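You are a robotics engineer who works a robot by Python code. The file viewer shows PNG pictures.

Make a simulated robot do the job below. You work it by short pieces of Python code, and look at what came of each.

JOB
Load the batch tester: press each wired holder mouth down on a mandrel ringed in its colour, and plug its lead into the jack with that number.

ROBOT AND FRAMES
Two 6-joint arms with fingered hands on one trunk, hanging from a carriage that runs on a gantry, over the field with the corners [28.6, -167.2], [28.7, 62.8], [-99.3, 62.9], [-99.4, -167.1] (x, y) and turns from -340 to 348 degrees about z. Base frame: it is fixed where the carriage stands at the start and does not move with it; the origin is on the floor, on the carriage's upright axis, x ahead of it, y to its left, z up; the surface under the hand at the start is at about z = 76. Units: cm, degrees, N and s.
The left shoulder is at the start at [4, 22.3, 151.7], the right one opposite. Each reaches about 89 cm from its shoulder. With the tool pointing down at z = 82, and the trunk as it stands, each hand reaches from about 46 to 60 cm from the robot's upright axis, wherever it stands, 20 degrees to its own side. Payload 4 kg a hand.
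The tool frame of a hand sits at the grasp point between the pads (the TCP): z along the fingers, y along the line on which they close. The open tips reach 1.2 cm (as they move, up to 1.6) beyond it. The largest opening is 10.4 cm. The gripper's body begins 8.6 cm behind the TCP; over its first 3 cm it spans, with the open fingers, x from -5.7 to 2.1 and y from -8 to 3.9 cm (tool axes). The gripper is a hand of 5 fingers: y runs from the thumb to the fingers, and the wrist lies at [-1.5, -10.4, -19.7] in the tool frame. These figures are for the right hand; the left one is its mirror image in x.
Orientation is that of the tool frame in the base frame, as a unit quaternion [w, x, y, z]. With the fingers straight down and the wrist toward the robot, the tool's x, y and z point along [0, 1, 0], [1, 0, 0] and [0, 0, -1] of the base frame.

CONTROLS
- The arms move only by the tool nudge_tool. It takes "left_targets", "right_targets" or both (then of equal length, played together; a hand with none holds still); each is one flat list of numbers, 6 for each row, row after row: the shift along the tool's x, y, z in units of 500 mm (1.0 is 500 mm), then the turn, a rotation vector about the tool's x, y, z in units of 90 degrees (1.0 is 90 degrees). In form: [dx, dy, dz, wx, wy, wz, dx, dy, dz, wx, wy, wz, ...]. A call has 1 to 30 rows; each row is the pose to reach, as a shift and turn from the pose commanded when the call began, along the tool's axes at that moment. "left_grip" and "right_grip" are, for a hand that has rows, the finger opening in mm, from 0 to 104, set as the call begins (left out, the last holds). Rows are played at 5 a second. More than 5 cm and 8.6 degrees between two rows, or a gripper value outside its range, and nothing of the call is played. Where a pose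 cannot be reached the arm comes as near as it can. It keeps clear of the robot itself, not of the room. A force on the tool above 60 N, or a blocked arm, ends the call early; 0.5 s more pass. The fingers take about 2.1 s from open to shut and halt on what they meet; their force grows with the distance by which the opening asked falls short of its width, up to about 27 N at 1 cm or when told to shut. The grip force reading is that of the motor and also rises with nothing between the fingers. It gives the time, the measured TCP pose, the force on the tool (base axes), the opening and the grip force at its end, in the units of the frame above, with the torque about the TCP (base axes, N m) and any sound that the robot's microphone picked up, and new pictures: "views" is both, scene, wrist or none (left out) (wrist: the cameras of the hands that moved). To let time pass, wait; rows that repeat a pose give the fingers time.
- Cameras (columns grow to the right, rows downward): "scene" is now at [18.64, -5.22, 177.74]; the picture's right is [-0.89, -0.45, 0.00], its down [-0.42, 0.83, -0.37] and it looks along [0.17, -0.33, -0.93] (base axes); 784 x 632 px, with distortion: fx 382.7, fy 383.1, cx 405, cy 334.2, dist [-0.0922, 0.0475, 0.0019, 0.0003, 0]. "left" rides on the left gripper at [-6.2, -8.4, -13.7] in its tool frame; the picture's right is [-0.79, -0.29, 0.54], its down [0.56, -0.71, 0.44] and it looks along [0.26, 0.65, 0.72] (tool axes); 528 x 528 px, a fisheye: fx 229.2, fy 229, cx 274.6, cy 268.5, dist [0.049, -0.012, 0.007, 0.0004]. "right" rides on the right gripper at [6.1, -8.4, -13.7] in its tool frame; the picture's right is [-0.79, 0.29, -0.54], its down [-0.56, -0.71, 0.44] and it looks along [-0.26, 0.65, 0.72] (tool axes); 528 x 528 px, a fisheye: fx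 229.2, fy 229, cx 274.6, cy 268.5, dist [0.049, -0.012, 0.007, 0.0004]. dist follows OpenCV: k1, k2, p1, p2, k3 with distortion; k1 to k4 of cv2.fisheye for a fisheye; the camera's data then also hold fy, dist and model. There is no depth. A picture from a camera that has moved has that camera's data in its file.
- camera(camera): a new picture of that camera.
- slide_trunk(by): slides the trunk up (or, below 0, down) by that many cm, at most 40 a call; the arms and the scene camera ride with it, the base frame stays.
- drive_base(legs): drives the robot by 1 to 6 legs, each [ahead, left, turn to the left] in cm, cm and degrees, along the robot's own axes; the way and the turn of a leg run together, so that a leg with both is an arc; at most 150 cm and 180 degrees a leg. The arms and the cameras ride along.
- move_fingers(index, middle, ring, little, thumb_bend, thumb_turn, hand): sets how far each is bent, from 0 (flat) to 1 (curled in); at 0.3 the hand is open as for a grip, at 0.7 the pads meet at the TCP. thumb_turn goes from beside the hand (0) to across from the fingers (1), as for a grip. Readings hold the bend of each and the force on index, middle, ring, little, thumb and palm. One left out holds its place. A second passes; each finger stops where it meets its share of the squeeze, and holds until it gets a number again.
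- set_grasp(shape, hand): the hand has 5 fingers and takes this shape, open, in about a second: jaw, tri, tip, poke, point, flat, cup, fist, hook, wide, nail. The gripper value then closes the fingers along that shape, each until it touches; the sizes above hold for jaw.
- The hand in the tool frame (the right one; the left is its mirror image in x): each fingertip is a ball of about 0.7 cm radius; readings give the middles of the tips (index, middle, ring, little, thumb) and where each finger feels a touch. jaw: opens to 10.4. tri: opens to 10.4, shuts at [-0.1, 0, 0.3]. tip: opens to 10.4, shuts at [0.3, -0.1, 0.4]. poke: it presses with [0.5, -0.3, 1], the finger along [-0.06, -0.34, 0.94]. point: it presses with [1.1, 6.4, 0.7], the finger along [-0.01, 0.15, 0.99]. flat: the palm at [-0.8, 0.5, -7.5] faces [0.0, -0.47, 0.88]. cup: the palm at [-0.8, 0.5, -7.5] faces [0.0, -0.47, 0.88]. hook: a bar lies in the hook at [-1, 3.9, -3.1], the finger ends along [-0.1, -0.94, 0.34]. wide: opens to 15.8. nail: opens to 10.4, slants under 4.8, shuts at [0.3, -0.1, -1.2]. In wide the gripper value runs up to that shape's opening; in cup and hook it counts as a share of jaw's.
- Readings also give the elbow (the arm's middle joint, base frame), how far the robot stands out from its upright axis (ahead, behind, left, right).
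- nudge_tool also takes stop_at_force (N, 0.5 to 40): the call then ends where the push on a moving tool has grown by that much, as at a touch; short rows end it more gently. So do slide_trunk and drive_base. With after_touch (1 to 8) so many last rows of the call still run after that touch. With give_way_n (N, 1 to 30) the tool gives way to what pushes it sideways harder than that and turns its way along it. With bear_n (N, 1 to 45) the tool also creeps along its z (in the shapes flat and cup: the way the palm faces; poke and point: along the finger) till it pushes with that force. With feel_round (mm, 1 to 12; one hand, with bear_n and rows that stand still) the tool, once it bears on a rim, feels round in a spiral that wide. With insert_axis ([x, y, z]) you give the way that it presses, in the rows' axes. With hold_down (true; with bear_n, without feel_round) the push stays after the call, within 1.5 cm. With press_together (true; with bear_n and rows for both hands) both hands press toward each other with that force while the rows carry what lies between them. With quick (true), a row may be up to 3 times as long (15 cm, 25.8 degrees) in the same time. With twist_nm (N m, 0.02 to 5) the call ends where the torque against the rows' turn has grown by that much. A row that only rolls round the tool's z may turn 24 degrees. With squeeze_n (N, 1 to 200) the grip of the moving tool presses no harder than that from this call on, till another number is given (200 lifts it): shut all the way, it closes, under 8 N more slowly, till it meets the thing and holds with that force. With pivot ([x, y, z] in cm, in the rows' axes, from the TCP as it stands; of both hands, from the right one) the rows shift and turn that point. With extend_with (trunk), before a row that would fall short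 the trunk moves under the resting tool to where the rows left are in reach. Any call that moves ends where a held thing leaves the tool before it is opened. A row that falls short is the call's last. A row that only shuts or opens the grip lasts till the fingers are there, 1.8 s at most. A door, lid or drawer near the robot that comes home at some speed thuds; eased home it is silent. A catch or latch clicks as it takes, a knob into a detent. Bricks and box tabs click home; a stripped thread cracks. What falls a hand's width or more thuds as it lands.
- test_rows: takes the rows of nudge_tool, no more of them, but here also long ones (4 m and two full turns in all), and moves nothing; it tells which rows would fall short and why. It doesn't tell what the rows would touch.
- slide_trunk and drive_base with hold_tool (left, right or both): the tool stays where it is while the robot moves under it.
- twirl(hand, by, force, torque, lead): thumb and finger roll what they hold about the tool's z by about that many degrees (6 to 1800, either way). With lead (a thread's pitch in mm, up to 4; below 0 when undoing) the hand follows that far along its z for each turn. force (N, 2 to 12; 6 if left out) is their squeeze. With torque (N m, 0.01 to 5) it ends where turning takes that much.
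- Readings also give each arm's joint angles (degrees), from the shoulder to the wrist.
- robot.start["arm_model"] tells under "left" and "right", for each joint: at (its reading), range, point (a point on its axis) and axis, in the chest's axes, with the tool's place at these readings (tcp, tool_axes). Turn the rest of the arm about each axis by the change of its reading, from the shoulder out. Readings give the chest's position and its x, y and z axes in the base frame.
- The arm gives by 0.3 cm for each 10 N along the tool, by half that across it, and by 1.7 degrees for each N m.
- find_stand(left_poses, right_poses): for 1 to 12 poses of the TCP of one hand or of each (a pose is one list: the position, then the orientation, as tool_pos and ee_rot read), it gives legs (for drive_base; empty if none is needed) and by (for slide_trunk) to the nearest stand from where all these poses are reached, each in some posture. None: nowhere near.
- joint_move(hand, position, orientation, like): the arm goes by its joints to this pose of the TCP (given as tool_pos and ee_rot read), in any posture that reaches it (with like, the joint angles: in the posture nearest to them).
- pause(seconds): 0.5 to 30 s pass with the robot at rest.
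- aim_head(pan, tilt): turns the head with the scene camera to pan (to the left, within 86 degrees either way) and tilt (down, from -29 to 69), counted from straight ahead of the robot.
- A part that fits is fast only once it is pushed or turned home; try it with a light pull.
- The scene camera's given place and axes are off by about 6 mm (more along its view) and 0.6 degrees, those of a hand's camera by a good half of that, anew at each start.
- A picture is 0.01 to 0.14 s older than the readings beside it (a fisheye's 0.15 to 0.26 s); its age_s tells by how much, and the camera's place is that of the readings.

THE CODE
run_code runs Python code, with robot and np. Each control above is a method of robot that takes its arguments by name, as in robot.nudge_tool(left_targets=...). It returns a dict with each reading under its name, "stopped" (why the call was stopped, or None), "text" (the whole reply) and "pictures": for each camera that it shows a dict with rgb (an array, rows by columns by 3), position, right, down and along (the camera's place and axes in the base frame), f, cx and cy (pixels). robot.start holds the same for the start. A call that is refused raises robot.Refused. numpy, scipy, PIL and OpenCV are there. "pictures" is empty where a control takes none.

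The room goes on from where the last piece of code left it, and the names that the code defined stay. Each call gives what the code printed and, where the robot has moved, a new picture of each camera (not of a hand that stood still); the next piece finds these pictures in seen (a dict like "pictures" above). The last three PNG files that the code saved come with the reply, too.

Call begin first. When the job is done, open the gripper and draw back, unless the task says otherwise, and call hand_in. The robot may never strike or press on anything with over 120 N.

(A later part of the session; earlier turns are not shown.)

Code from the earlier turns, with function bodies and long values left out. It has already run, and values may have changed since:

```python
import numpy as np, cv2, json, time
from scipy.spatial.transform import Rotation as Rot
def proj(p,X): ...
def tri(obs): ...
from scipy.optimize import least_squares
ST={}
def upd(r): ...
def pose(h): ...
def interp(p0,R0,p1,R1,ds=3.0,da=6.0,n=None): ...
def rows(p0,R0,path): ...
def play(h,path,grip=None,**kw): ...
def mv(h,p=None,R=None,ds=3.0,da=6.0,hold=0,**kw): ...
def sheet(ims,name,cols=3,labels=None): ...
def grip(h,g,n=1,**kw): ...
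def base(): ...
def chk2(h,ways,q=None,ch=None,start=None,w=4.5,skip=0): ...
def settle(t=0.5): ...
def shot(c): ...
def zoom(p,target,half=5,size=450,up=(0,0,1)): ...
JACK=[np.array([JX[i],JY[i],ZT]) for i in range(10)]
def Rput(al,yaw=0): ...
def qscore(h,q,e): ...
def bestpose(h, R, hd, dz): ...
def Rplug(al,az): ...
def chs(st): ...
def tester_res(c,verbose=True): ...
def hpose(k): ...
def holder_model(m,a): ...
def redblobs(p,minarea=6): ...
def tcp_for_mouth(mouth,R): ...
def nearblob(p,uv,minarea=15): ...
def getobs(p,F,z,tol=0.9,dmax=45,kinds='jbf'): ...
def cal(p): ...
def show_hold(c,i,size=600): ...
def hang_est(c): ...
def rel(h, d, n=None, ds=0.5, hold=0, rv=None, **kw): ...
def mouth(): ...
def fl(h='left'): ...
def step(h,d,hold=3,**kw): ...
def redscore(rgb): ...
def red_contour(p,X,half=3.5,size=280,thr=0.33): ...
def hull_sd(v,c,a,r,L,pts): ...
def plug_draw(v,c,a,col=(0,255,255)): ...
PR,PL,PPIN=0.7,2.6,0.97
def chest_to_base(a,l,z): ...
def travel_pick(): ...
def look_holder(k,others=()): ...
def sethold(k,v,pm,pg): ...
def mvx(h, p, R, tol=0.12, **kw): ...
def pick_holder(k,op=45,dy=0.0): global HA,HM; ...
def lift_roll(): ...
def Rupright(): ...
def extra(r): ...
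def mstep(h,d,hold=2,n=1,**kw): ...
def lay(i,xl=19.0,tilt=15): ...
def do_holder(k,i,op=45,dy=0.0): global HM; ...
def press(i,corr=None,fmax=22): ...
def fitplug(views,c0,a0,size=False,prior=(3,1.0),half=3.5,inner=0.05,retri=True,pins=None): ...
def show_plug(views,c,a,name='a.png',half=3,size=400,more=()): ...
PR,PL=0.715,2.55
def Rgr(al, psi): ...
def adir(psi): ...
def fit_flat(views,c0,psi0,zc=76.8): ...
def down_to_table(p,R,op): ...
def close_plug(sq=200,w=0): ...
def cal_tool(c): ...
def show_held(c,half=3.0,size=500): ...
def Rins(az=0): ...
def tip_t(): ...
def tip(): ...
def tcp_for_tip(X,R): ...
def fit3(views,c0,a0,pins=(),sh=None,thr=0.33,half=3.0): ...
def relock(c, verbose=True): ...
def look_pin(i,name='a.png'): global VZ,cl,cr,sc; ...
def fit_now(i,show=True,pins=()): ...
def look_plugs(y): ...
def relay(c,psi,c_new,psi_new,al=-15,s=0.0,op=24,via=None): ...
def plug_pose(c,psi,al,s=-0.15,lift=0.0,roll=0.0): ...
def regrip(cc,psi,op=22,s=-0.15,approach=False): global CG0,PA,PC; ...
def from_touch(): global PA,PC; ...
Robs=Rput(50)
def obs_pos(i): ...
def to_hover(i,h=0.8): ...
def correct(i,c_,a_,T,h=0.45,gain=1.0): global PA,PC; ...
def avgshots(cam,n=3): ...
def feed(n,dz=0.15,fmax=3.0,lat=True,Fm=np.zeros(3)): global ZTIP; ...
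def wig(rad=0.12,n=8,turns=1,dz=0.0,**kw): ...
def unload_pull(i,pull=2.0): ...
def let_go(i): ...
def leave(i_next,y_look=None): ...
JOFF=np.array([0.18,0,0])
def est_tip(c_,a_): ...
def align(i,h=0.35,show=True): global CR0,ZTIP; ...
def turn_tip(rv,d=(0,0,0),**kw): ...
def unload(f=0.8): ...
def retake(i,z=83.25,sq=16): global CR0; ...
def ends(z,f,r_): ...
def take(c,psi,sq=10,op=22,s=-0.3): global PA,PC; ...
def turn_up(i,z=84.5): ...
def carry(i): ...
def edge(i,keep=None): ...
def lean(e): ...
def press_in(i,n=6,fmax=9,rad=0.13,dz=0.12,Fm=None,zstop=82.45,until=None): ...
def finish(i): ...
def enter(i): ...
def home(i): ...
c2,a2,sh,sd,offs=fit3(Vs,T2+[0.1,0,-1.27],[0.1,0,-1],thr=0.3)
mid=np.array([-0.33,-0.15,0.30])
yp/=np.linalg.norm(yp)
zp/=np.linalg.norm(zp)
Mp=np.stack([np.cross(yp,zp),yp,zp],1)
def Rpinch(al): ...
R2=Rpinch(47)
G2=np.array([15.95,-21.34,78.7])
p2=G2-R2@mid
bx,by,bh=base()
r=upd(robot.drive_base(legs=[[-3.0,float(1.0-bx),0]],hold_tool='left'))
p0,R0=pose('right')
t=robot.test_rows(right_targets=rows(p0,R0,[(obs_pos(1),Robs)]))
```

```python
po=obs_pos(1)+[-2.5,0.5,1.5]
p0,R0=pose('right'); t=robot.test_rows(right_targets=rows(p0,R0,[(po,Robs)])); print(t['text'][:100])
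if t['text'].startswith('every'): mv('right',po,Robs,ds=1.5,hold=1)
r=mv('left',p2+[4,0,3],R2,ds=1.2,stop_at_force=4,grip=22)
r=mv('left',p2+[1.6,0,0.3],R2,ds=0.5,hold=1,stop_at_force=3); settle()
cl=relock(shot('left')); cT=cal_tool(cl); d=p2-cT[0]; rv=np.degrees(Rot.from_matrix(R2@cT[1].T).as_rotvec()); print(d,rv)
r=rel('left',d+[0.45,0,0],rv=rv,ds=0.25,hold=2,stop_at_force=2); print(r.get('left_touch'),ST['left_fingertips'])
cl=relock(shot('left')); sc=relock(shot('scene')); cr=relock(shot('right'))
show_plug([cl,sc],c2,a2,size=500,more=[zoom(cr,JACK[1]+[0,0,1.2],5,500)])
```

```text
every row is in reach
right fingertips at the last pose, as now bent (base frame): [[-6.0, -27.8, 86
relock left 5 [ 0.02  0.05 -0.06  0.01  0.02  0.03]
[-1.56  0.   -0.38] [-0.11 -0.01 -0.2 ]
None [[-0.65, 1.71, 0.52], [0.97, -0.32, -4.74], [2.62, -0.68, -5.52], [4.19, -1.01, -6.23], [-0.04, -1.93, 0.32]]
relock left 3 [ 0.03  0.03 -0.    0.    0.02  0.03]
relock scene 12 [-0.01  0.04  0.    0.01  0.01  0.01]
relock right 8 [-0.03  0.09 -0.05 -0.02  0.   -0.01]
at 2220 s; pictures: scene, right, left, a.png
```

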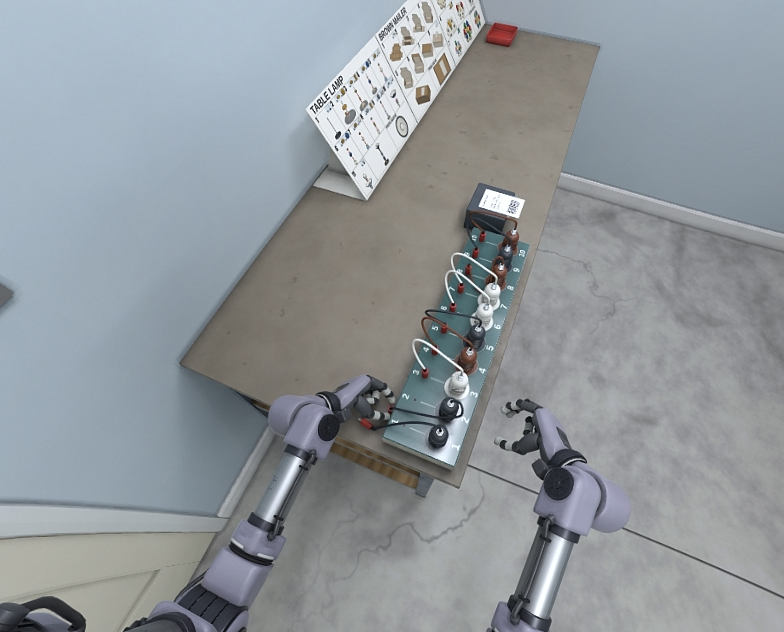

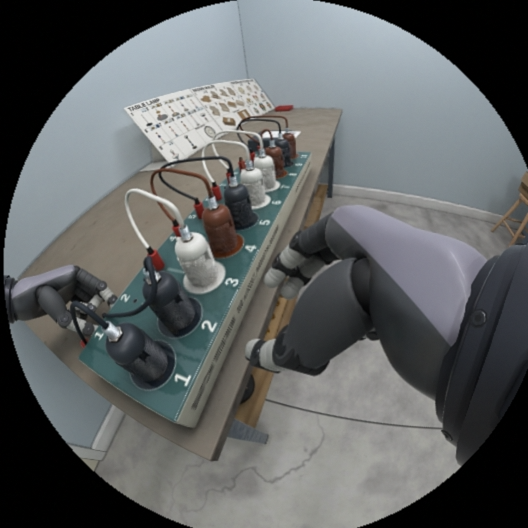

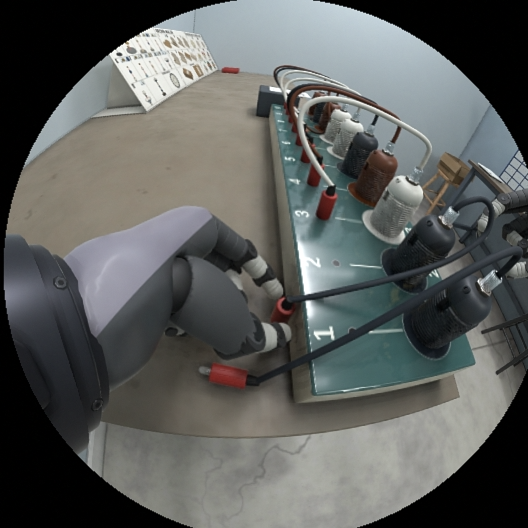

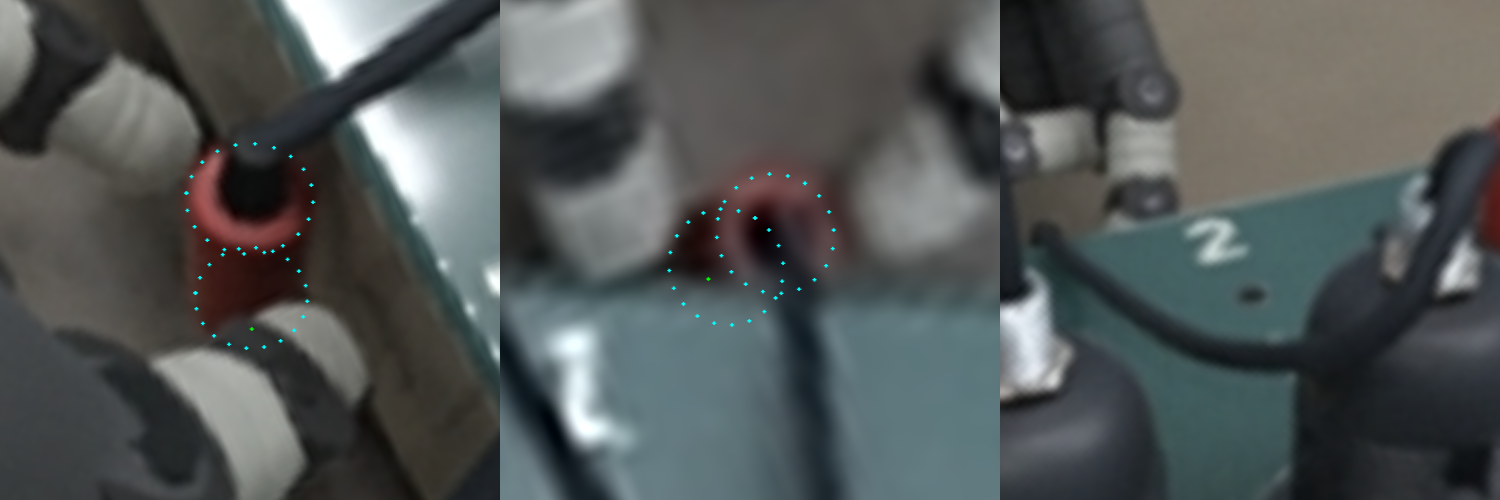

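```python
grip('left',18,4)
for k in range(7):
    Fm,r=mstep('left',[-0.1,0,0],hold=3); print(pose('left')[0]-p2,Fm,r.get('left_touch'))
    if Fm[0]>1.2: break
ok=close_plug(8)
Fm,r=mstep('left',[0,0,0],hold=2); print(Fm)
if ok:
    cl=relock(shot('left')); tp,tR=cal_tool(cl); PC=tR.T@(np.array([15.95,-21.34,78.35])-tp); PA=tR.T@np.array([0,0,-1.0]); print(PC,PA)
    r=rel('left',[0.5,0,0.6],ds=0.3,hold=2,stop_at_force=4); print(r.get('left_touch'),ST['left_finger forces'],r.get('left_mean force'))
    cl=relock(shot('left')); sc=relock(shot('scene')); tp,tR=cal_tool(cl)
    show_plug([cl,sc],tp+tR@PC,tR@PA,size=500)
```

```text
[ 0.39 -0.03 -0.05] [-0.1   0.08  0.07] None
[ 0.34 -0.05 -0.05] [1.17 0.53 0.18] [None, None, None, None, [-0.29, -1.99, 1.34]]
[ 0.17 -0.02  0.08] [ 1.07  0.33 -0.14] [None, None, None, None, [-0.32, -2.02, 1.28]]
[ 0.18 -0.03  0.09] [3.36 0.25 1.03] [None, None, None, None, [-0.31, -1.98, 1.19]]
closed w 0.93 touch [[-0.5, 0.64, 0.52], None, None, None, [-0.09, -0.95, 0.59]] ff [3.7, 0.0, 0.1, 0.0, 5.1, 0.1] F [1.9, 0.32, 0.37] tips [[-0.62, 1.0, 0.42], [1.04, -0.37, -5.54], [0.06, -1.46, 0.27]]
[1.81 0.25 0.13]
relock left 3 [ 0.07  0.03 -0.01  0.    0.03  0.03]
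[-0.12 -0.14  0.65] [0.67 0.12 0.73]
[[-0.67, 0.51, 0.4], None, None, None, [-0.22, -0.87, 0.41]] [3.6, 0.0, 0.0, 0.0, 3.7, 0.0] [0.19, 0.41, 0.21]
relock left 4 [ 0.02  0.04 -0.02  0.01  0.03  0.05]
relock scene 12 [-0.02  0.04  0.    0.02  0.01  0.01]
at 2229 s; pictures: scene, left, a.png
```

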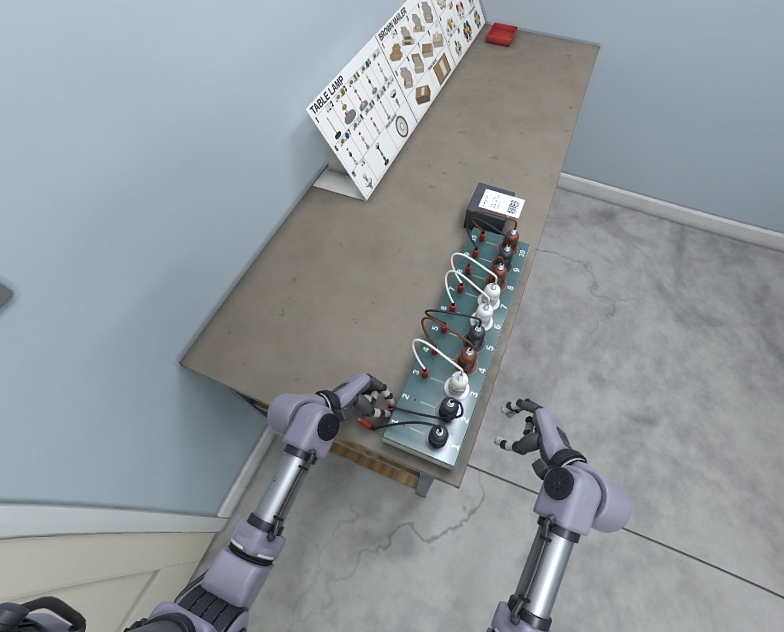

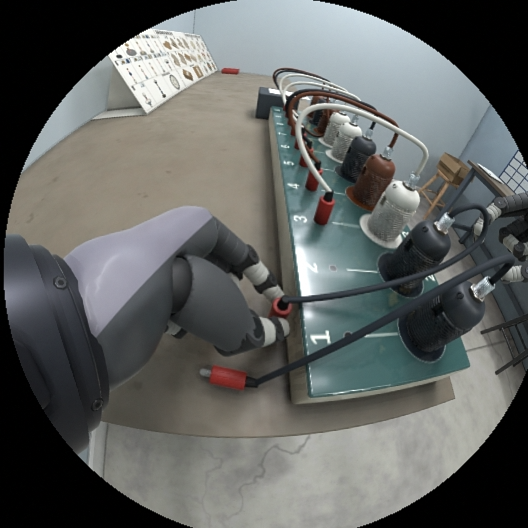

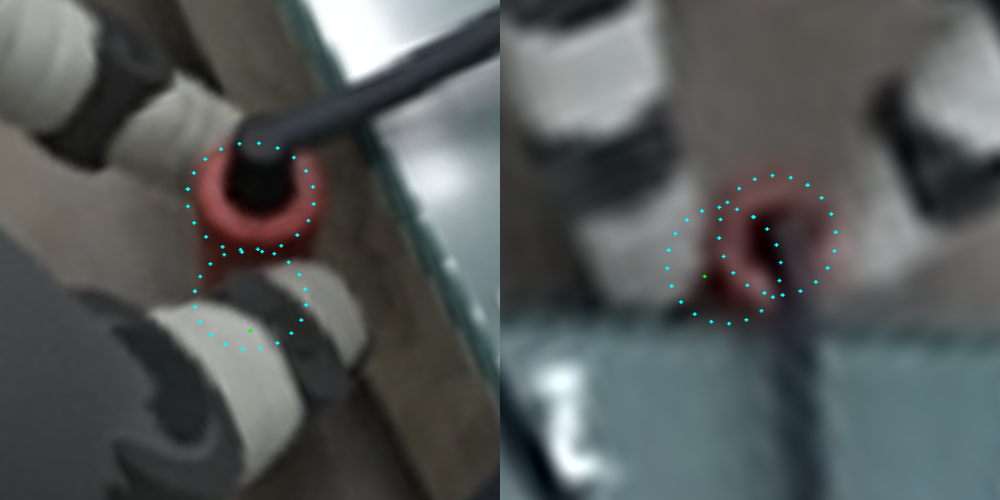

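```python
PC=PC+tR.T@np.array([-0.08,0.05,0])
p,R=pose('left'); X=tip()
ways=[X+[0.1,-1.2,2.5],np.array([X[0],JACK[1][1],82.4]),JACK[1]+[0.3,0,1.0]]
path=[];p0=p
for W in ways: q=tcp_for_tip(W,R); path+=interp(p0,R,q,R,0.6,4); p0=q
r=play('left',path+[path[-1]]*2,stop_at_force=4); print(r.get('left_touch'),ST['left_finger forces'],r.get('left_mean force'))
look_pin(1,'b.png'); c_,a_,T=fit_now(1)
```

```text
[[-0.55, 0.48, 0.45], None, None, None, [-0.09, -0.89, 0.37]] [3.6, 0.0, 0.0, 0.0, 3.6, 0.0] [0.03, -0.13, -0.4]
relock right 6 [-0.    0.08 -0.08 -0.03  0.01  0.01]
relock scene 10 [-0.04  0.   -0.05  0.    0.01  0.06]
centre [ 12.45 -24.68  84.11] axis [ 0.11 -0.1  -0.99] tip-jack [ 0.92 -0.27  0.89] sd [0.12 0.06 0.12 0.08 0.04] shifts [-0.    0.    0.    0.   -0.01 -0.01] in tool [ 0.08 -0.04  0.7 ] [0.72 0.23 0.66]
at 2234 s; pictures: scene, left, b.png, a.png
```

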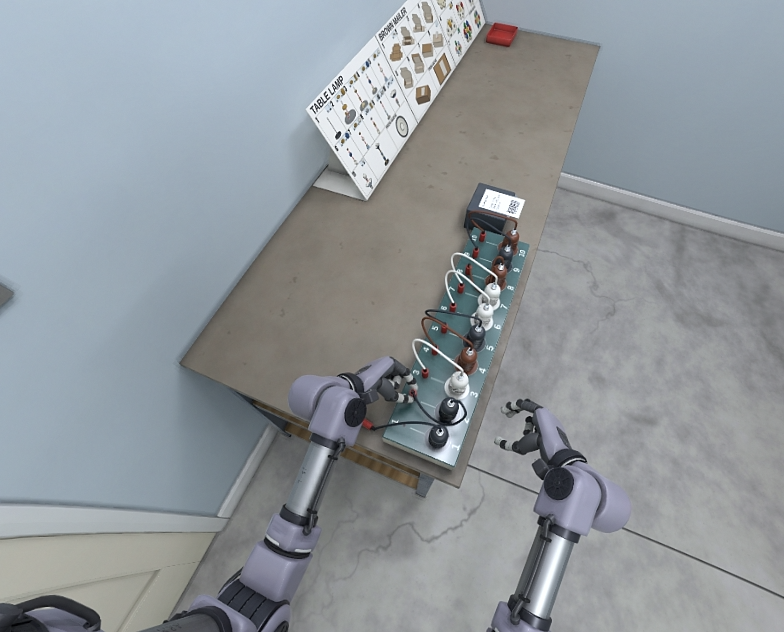

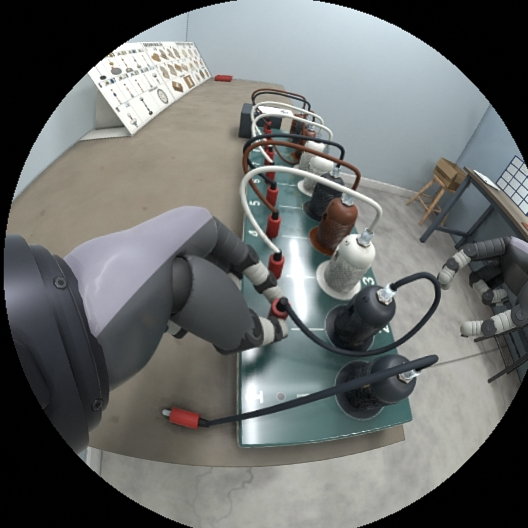

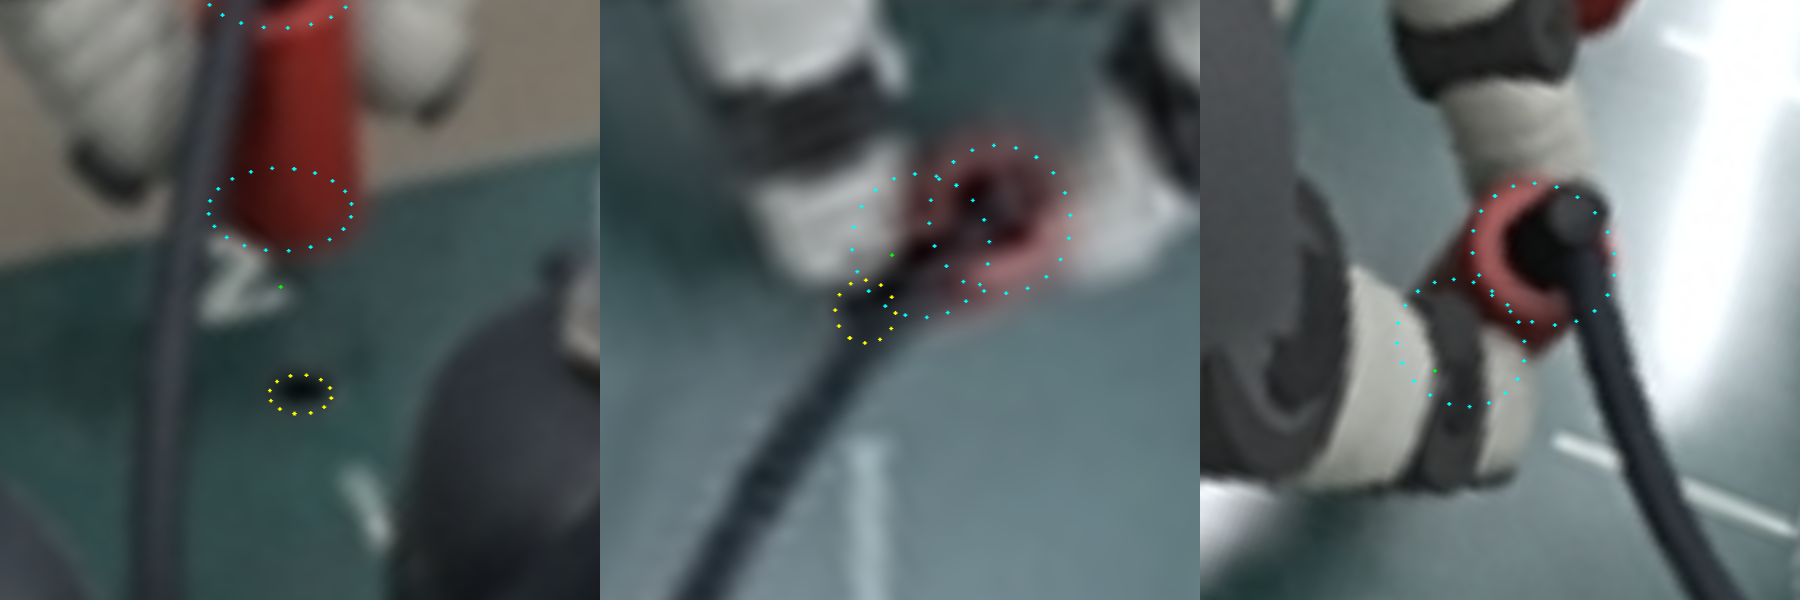

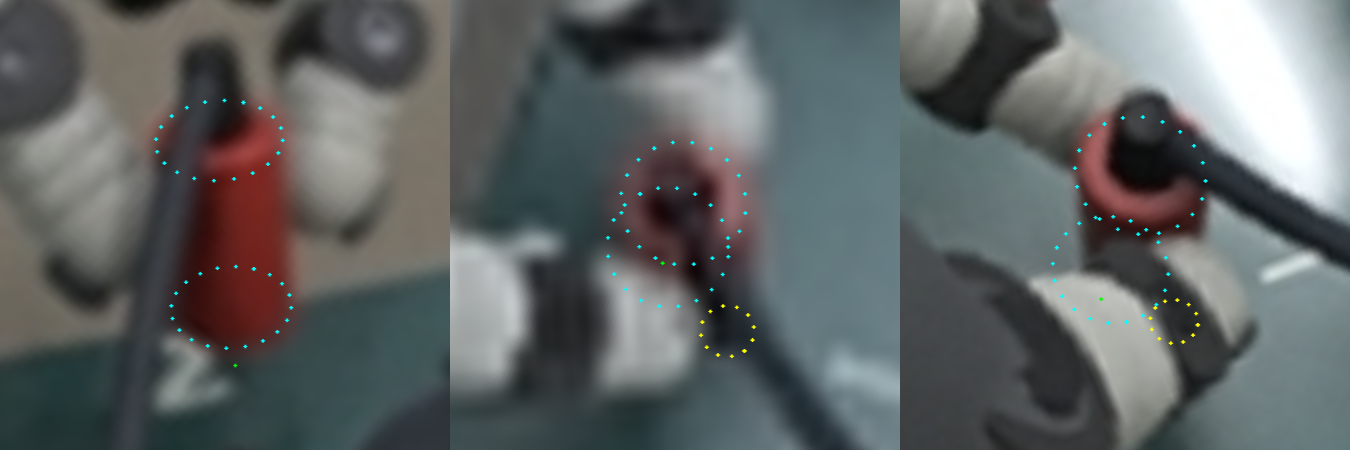

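```python
ZZ=[zoom(c,c_,2.6,450,up=(0,0,1)) for c in (cr,sc,cl)]
top,e=tri([(ZZ[0],(218,136)),(ZZ[1],(236,203)),(ZZ[2],(241,168))]); print(top-JACK[1],e)
def res(x):
    a=np.array([x[0],x[1],-1]); a/=np.linalg.norm(a); B=top+a*PL; M=top+a*1.0
    return np.r_[proj(ZZ[0],B)[0][0]-235,0.3*(proj(ZZ[0],B)[0][1]-310),proj(ZZ[2],M)[0][0]-244]
s=least_squares(res,[0,0]); a=np.array([s.x[0],s.x[1],-1]); a/=np.linalg.norm(a); print(a,s.fun); T=top+a*(PL+PPIN); print('tip',T-JACK[1]-JOFF)
tp,tR=cal_tool(cl); PC=tR.T@(top+a*PL/2-tp); PA=tR.T@a
rv=np.degrees(np.cross(a,[0,0,-1]))*0.8; print(rv)
r=turn_tip(rv,JACK[1]+JOFF+[0,0,0.35]-T,stop_at_force=2.5); settle(); print(r.get('left_touch'))
look_pin(1,'b.png'); CR0=cr; print(edge(1))
```

```text
[0.51 0.07 4.44] [array([ 1.8, -0.9]), array([-0.9, -1.6]), array([2.4, 2.7])]
[-0.03 -0.06 -1.  ] [ 0.03  3.32 -1.41]
tip [ 0.24 -0.16  0.93]
[ 2.9  -1.28  0.  ]
[[-0.5, 0.47, 0.49], None, None, None, [-0.13, -0.86, 0.45]]
relock right 6 [-0.01  0.08 -0.08 -0.03  0.01  0.01]
relock scene 10 [-0.03  0.02 -0.04  0.01  0.01  0.05]
(318, (217, 362), (246, 363))
at 2236 s; pictures: scene, left, b.png
```

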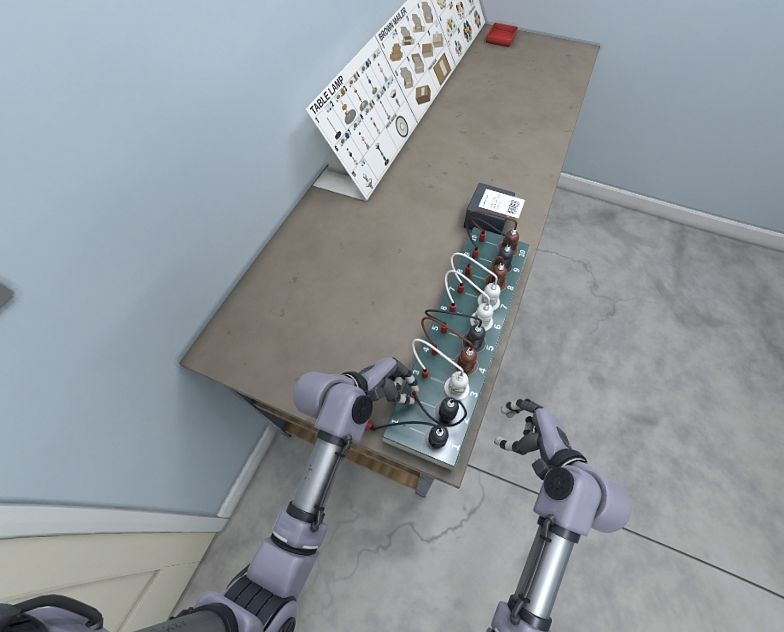

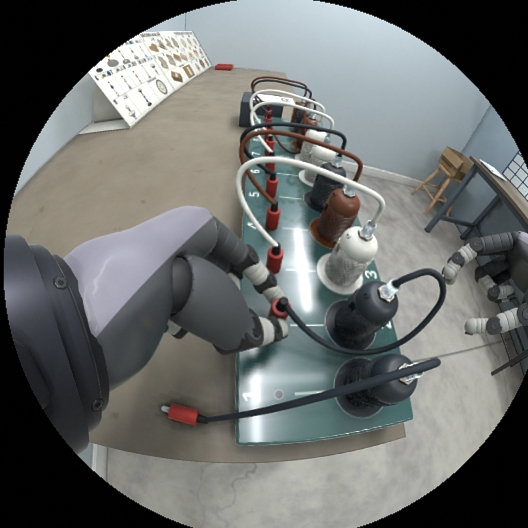

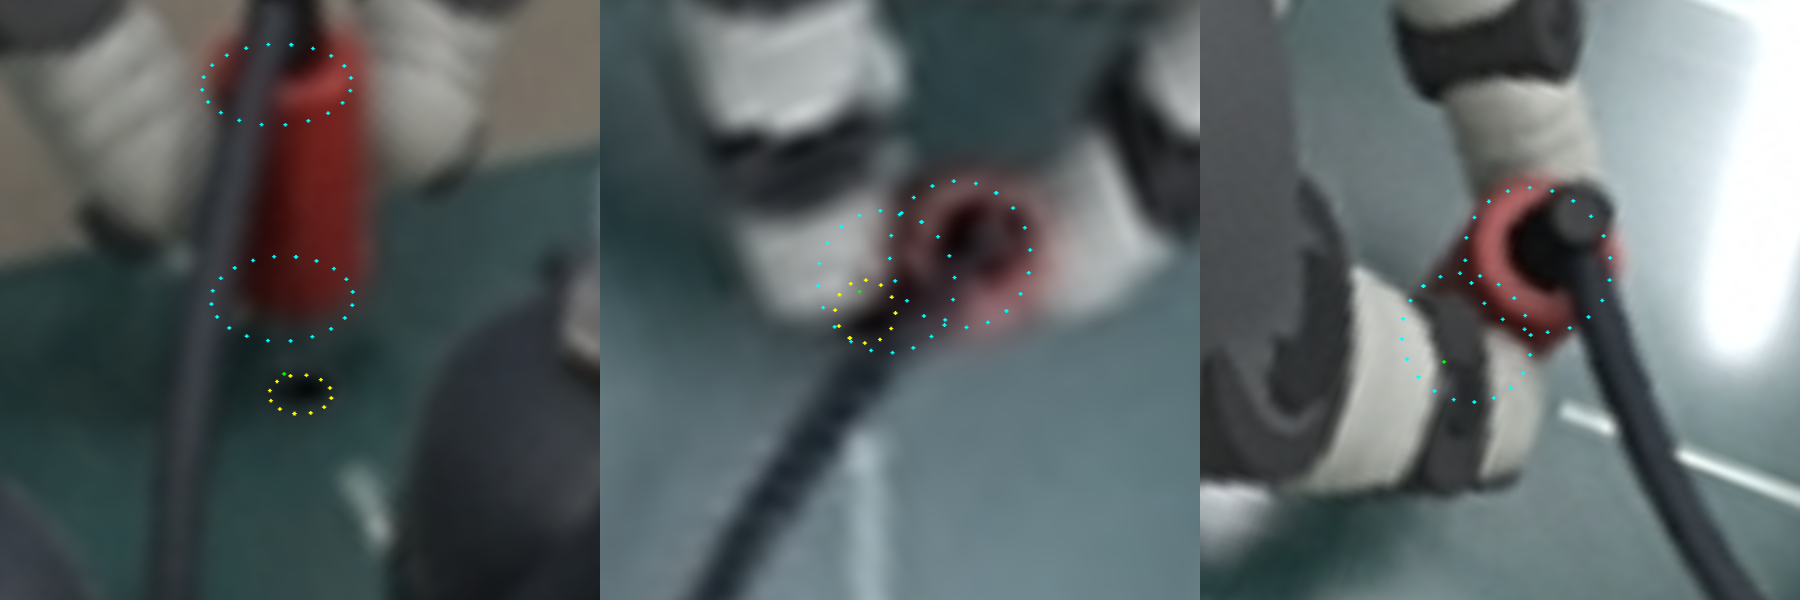

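```python
rel('left',[0,-0.1,0],n=1,hold=2); print(edge(1)); ZTIP=0.35
Fm,r=feed(9,dz=0.12,fmax=1.8)
K=[]; print(edge(1,K)); sheet(K+[zoom(relock(shot('scene')),JACK[1]+[0,0,1.2],3,600),show_held(shot('left'),3,600)],'b.png',3)
```

```text
(315, (231, 377), (258, 376))
cmd 0.23 tcp z 83.83 F [ 0.04 -0.19 -0.4 ] T [0.01, 0.02, -0.01] ff [3.6, 0.0, 0.1, 0.0, 3.5] tz [0.52, None, 0.41]
cmd 0.11 tcp z 83.73 F [ 0.1   0.12 -0.3 ] T [-0.03, 0.01, -0.03] ff [3.7, 0.1, 0.0, 0.0, 3.5] tz [0.5, None, 0.43]
cmd -0.01 tcp z 83.58 F [ 0.22 -0.04 -0.46] T [0.0, 0.01, 0.0] ff [3.6, 0.0, 0.0, 0.0, 3.6] tz [0.57, None, 0.42]
cmd -0.13 tcp z 83.45 F [ 0.03 -0.1   0.  ] T [0.0, 0.01, -0.02] ff [3.6, 0.0, 0.1, 0.1, 3.6] tz [0.5, None, 0.4]
cmd -0.25 tcp z 83.38 F [0.01 0.37 0.71] T [-0.03, 0.02, 0.01] ff [3.2, 0.0, 0.0, 0.1, 3.8] tz [0.39, None, 0.4]
cmd -0.37 tcp z 83.32 F [0.42 0.53 2.22] T [0.01, 0.0, -0.01] ff [4.3, 0.0, 0.1, 0.0, 4.6] tz [0.47, None, 0.39]
(371, (247, 392), (280, 375))
relock scene 10 [-0.04  0.01 -0.04  0.    0.01  0.05]
at 2243 s; pictures: scene, left, b.png
```

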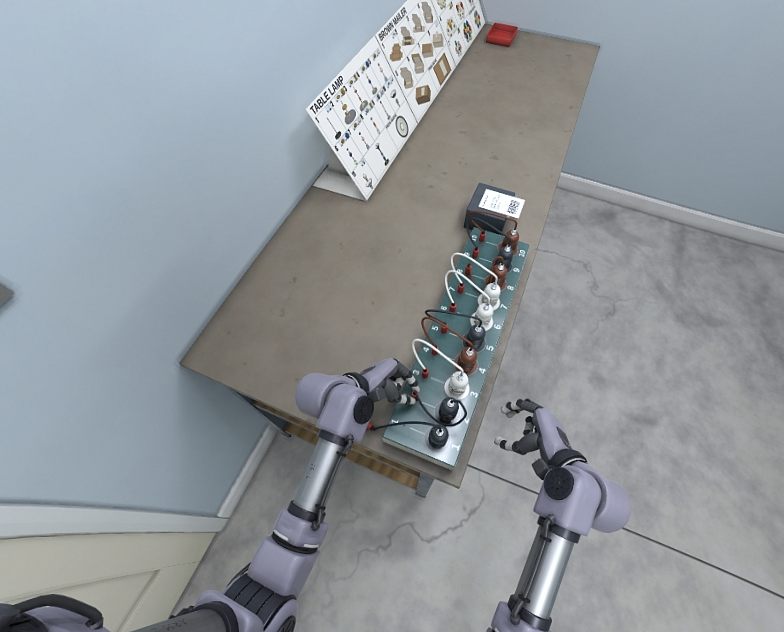

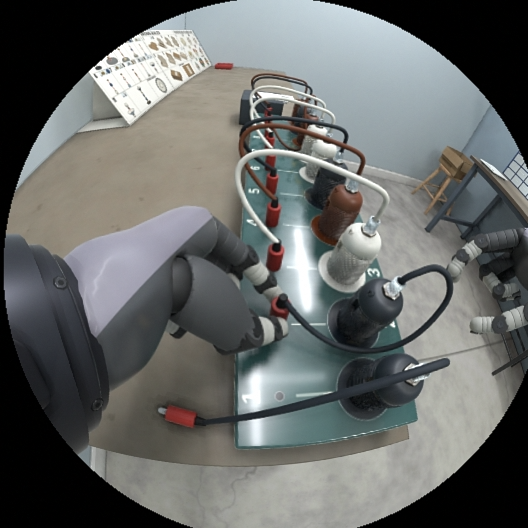

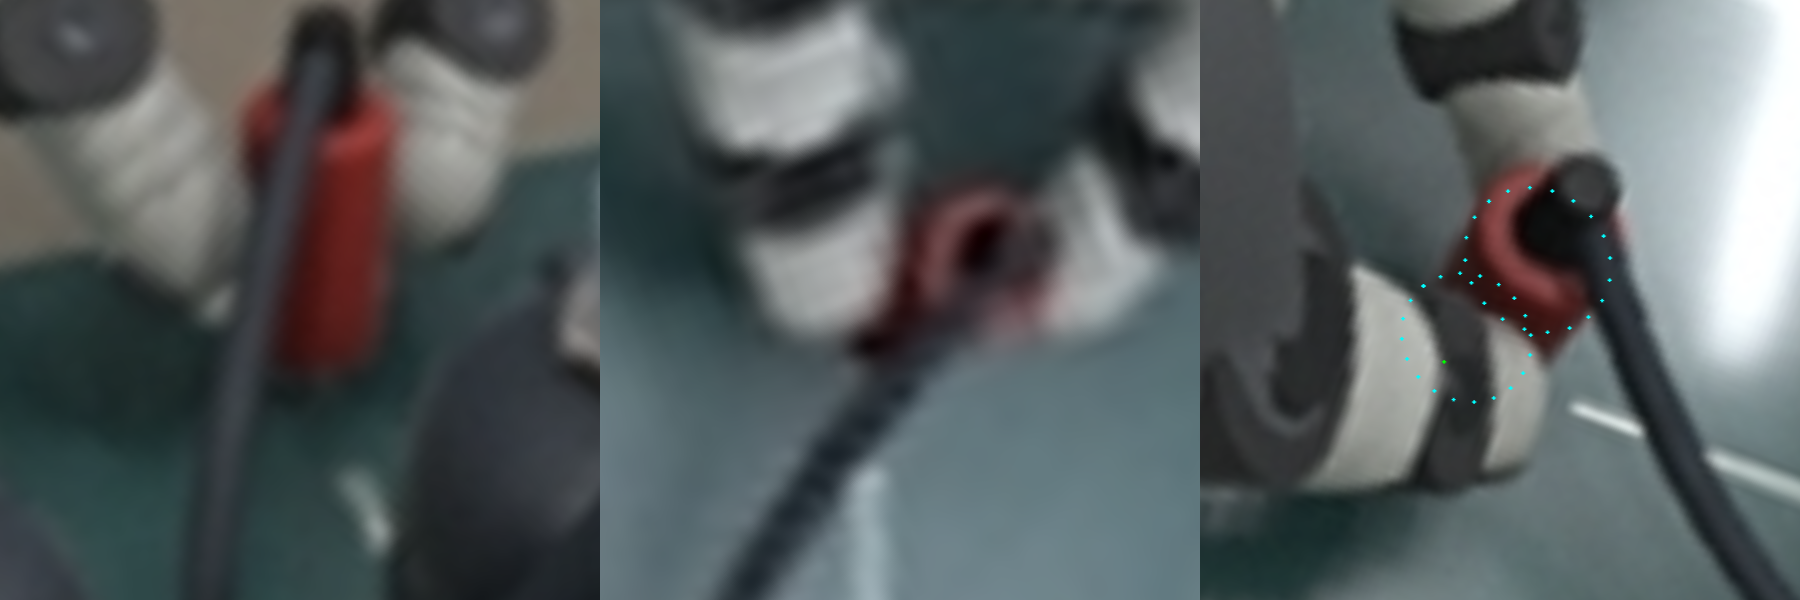

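```python
Fm,r=mstep('left',[0,0.17,0],hold=4,squeeze_n=14); print(Fm,edge(1),ST['left_finger forces'],r.get('left_touch'))
K=[]
for k in range(4):
    e=edge(1); ly=np.clip((np.mean(e[1])-300)*0.006,-0.1,0.1) if e[1] and e[1][1]-e[1][0]>125 else 0
    rel('left',[0,ly,0],n=1)
    r=wig(0.12,8,1,dz=0.1 if Fm[2]<4 else 0); Fm=np.array(r['left_mean force']); e=edge(1,K); print(pose('left')[0],Fm,ST['left_finger forces'],r.get('left_touch'),e)
    if r['stopped'] or (e[0]>=391 and Fm[2]>3): break
sheet(K[-2:]+[show_held(shot('left'),3,600)],'b.png',3)
```

```text
[-0.22 -0.7   0.76] (373, (225, 367), (252, 368)) [6.2, 0.0, 0.0, 0.1, 5.4, 0.0] [[-0.49, 0.61, 0.42], None, None, None, [-0.17, -0.76, 0.33]]
[ 12.62 -24.85  83.26] [0.44 0.17 3.12] [13.6, 0.0, 0.1, 0.0, 13.8, 0.0] [[-0.48, 0.66, 0.46], None, None, None, [-0.15, -0.8, 0.35]] (377, (234, 375), (259, 370))
[ 12.66 -24.64  83.16] [ 0.38 -0.78  2.66] [13.4, 0.0, 0.0, 0.0, 12.4, 0.0] [[-0.61, 0.61, 0.38], None, None, None, [-0.07, -0.78, 0.3]] (379, (219, 361), (246, 365))
[ 12.55 -24.76  82.93] [ 0.1  -0.2   2.63] [13.7, 0.0, 0.0, 0.0, 13.5, 0.0] [[-0.54, 0.51, 0.43], None, None, None, [-0.1, -0.92, 0.25]] (381, (224, 365), (252, 367))
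[ 12.54 -24.78  82.91] [0.33 0.34 2.7 ] [12.9, 0.0, 0.0, 0.1, 13.0, 0.0] [[-0.62, 0.58, 0.34], None, None, None, [-0.08, -0.78, 0.27]] (388, (234, 376), (261, 369))
at 2257 s; pictures: scene, b.png
```

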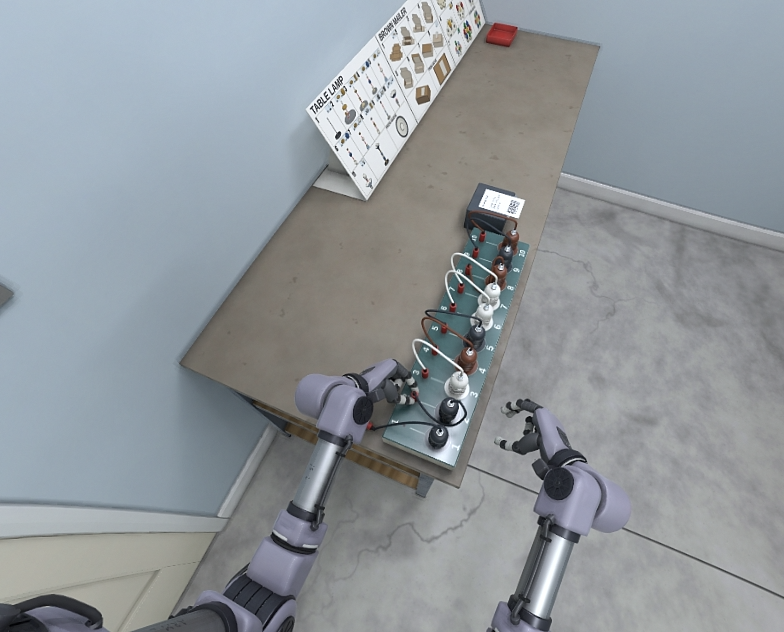

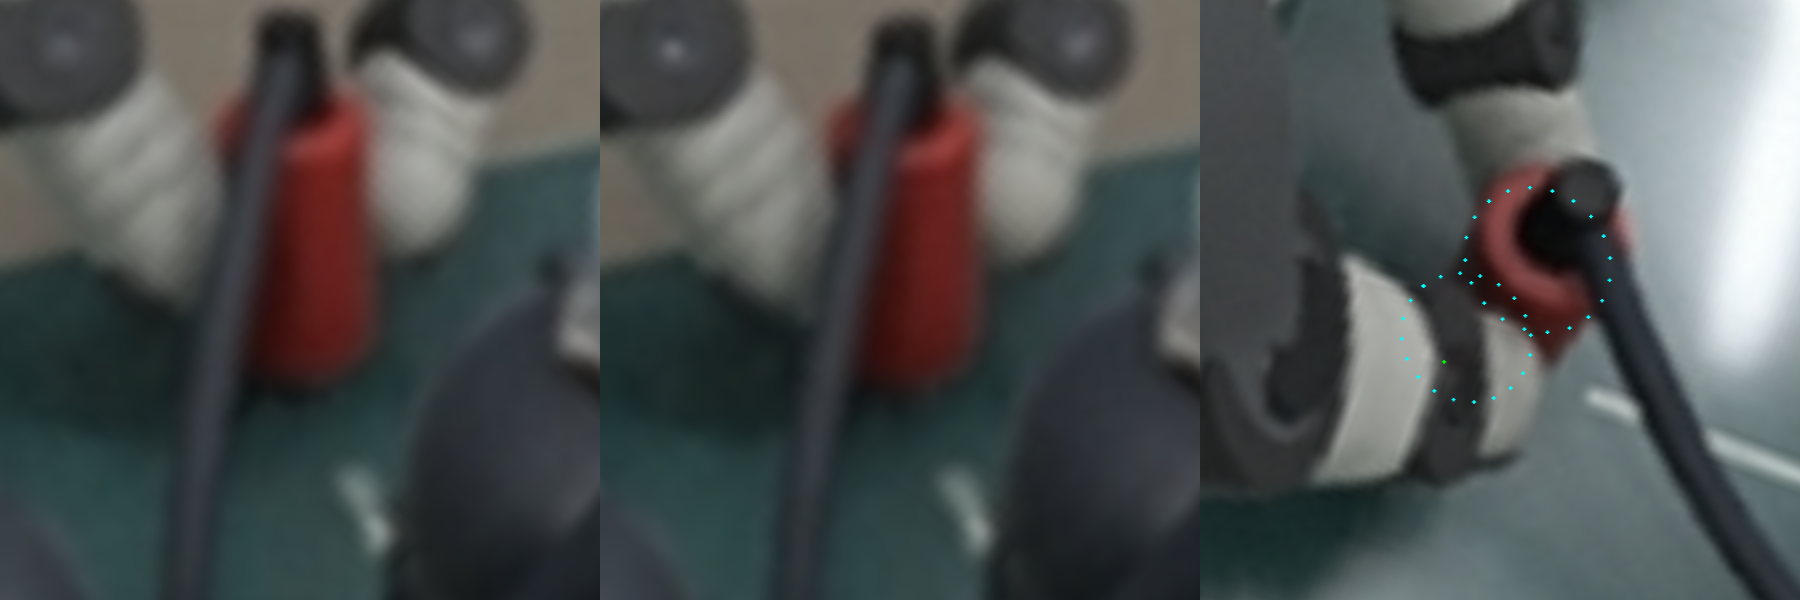

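```python
K=[]
for k in range(4):
    e=edge(1); ly=np.clip((np.mean(e[1])-300)*0.006,-0.1,0.1) if e[1] and e[1][1]-e[1][0]>125 else 0
    rel('left',[0,ly,0],n=1)
    r=wig(0.12,8,1,dz=0.1 if Fm[2]<6 else 0); Fm=np.array(r['left_mean force']); e=edge(1,K); print(pose('left')[0],Fm,ST['left_finger forces'],r.get('left_touch'),e)
    if r['stopped'] or (e[0]>=393 and Fm[2]>4.5): break
print(unload()); grip('left',13,4); r=grip('left',21,4); print(r.get('left_touch'),edge(1,K))
sheet(K[-2:]+[show_held(shot('left'),3,600)],'b.png',3)
```

```text
[ 12.49 -24.81  83.03] [ 0.92 -0.02  3.14] [13.0, 0.0, 0.1, 0.1, 13.4, 0.1] [[-0.56, 0.64, 0.35], None, None, None, [-0.13, -0.85, 0.27]] (392, (236, 380), (268, 370))
[ 12.64 -24.78  82.82] [0.23 0.79 5.13] [13.1, 0.0, 0.0, 0.1, 13.7, 0.0] [[-0.61, 0.59, 0.37], None, None, None, [-0.04, -0.75, 0.33]] (395, (233, 376), (261, 368))
[ 0.12 -0.12  0.8 ]
None (395, (226, 369), (255, 367))
at 2267 s; pictures: scene, left, b.png
```

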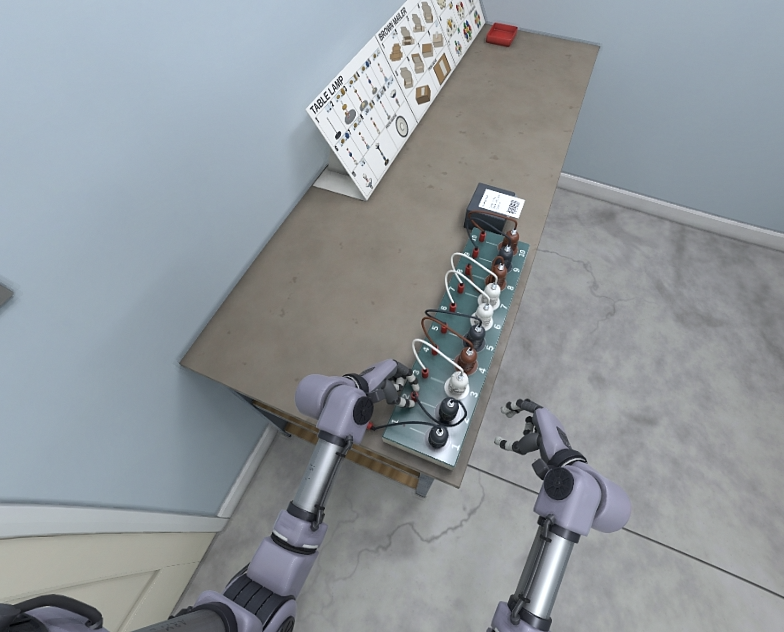

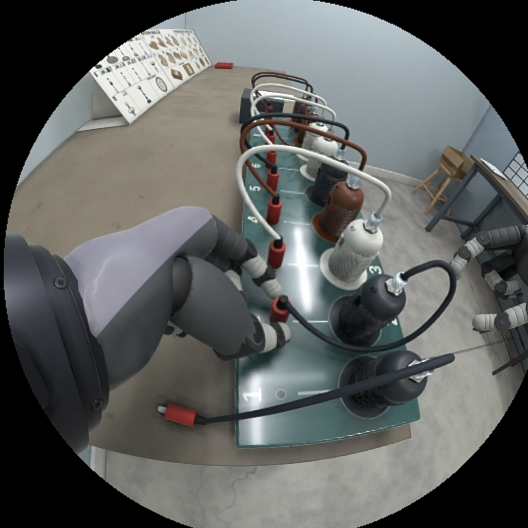

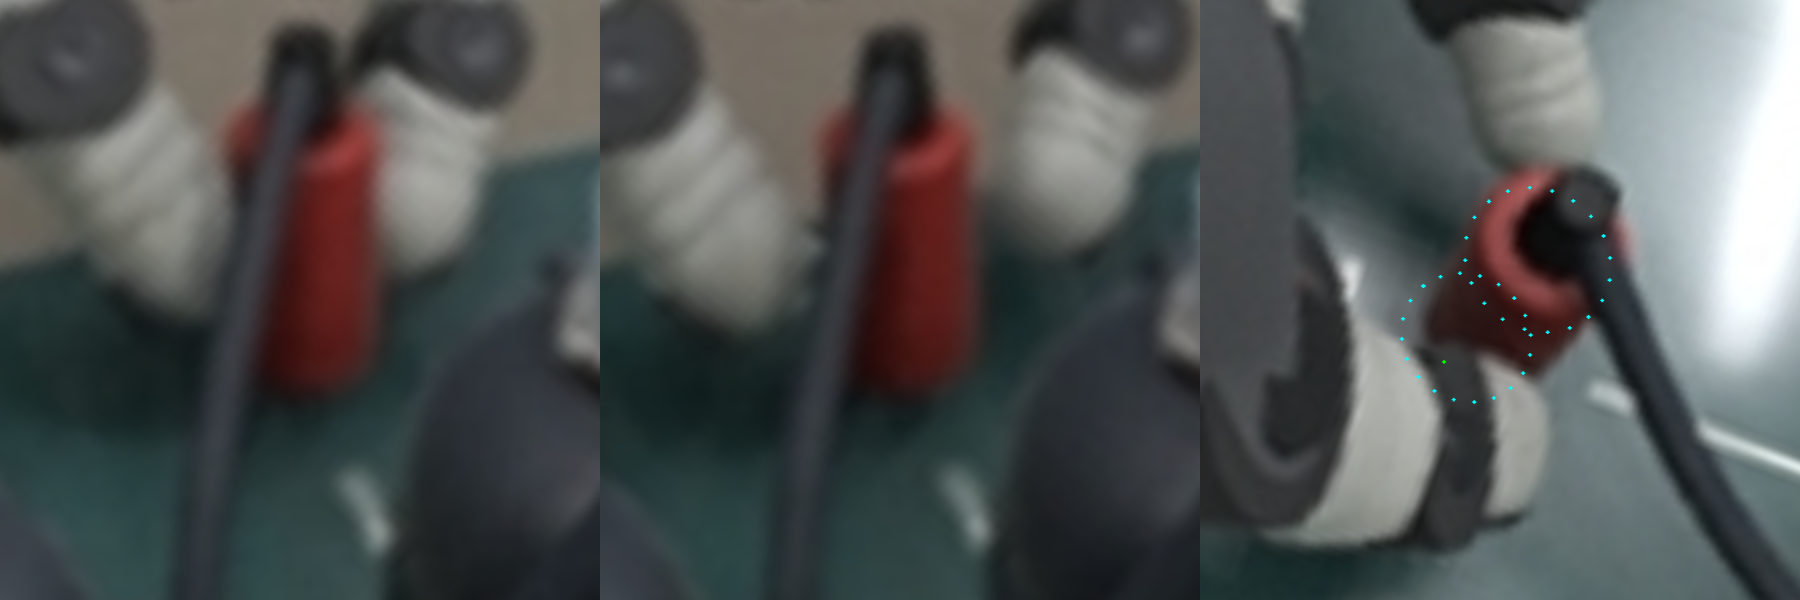

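```python
grip('left',28,3)
r=rel('left',[2.5,0,1.0],ds=0.5,stop_at_force=3)
r=mv('left',[25,JACK[1][1],88],Rplug(25,0),ds=1.2,stop_at_force=4)
upd(robot.set_grasp(shape='tri',hand='left')); grip('left',26,8,squeeze_n=16)
r=mv('left',[17,JACK[1][1]-0.08,84.0],Rplug(6,0),ds=0.8,hold=1,stop_at_force=4); settle()
tp,tR=cal_tool(relock(shot('left'))); d=np.array([JACK[1][0]+0.6,JACK[1][1]-0.08,83.35])-tp; print(d)
r=rel('left',d+[1.2,0,0.15],ds=0.5,stop_at_force=3)
r=rel('left',[-1.2,0,-0.15],ds=0.3,hold=2,stop_at_force=2.5); print(r.get('left_touch'),pose('left')[0])
look_pin(1); CR0=cr; print(edge(1))
```

```text
[-4.76 -0.02 -0.69]
None [ 12.19 -24.69  83.32]
relock right 6 [ 0.04  0.06 -0.04 -0.02  0.02  0.  ]
relock scene 10 [-0.02  0.03 -0.02  0.01  0.01  0.01]
(395, (227, 395), (257, 370))
at 2287 s; pictures: scene, left, a.png
```

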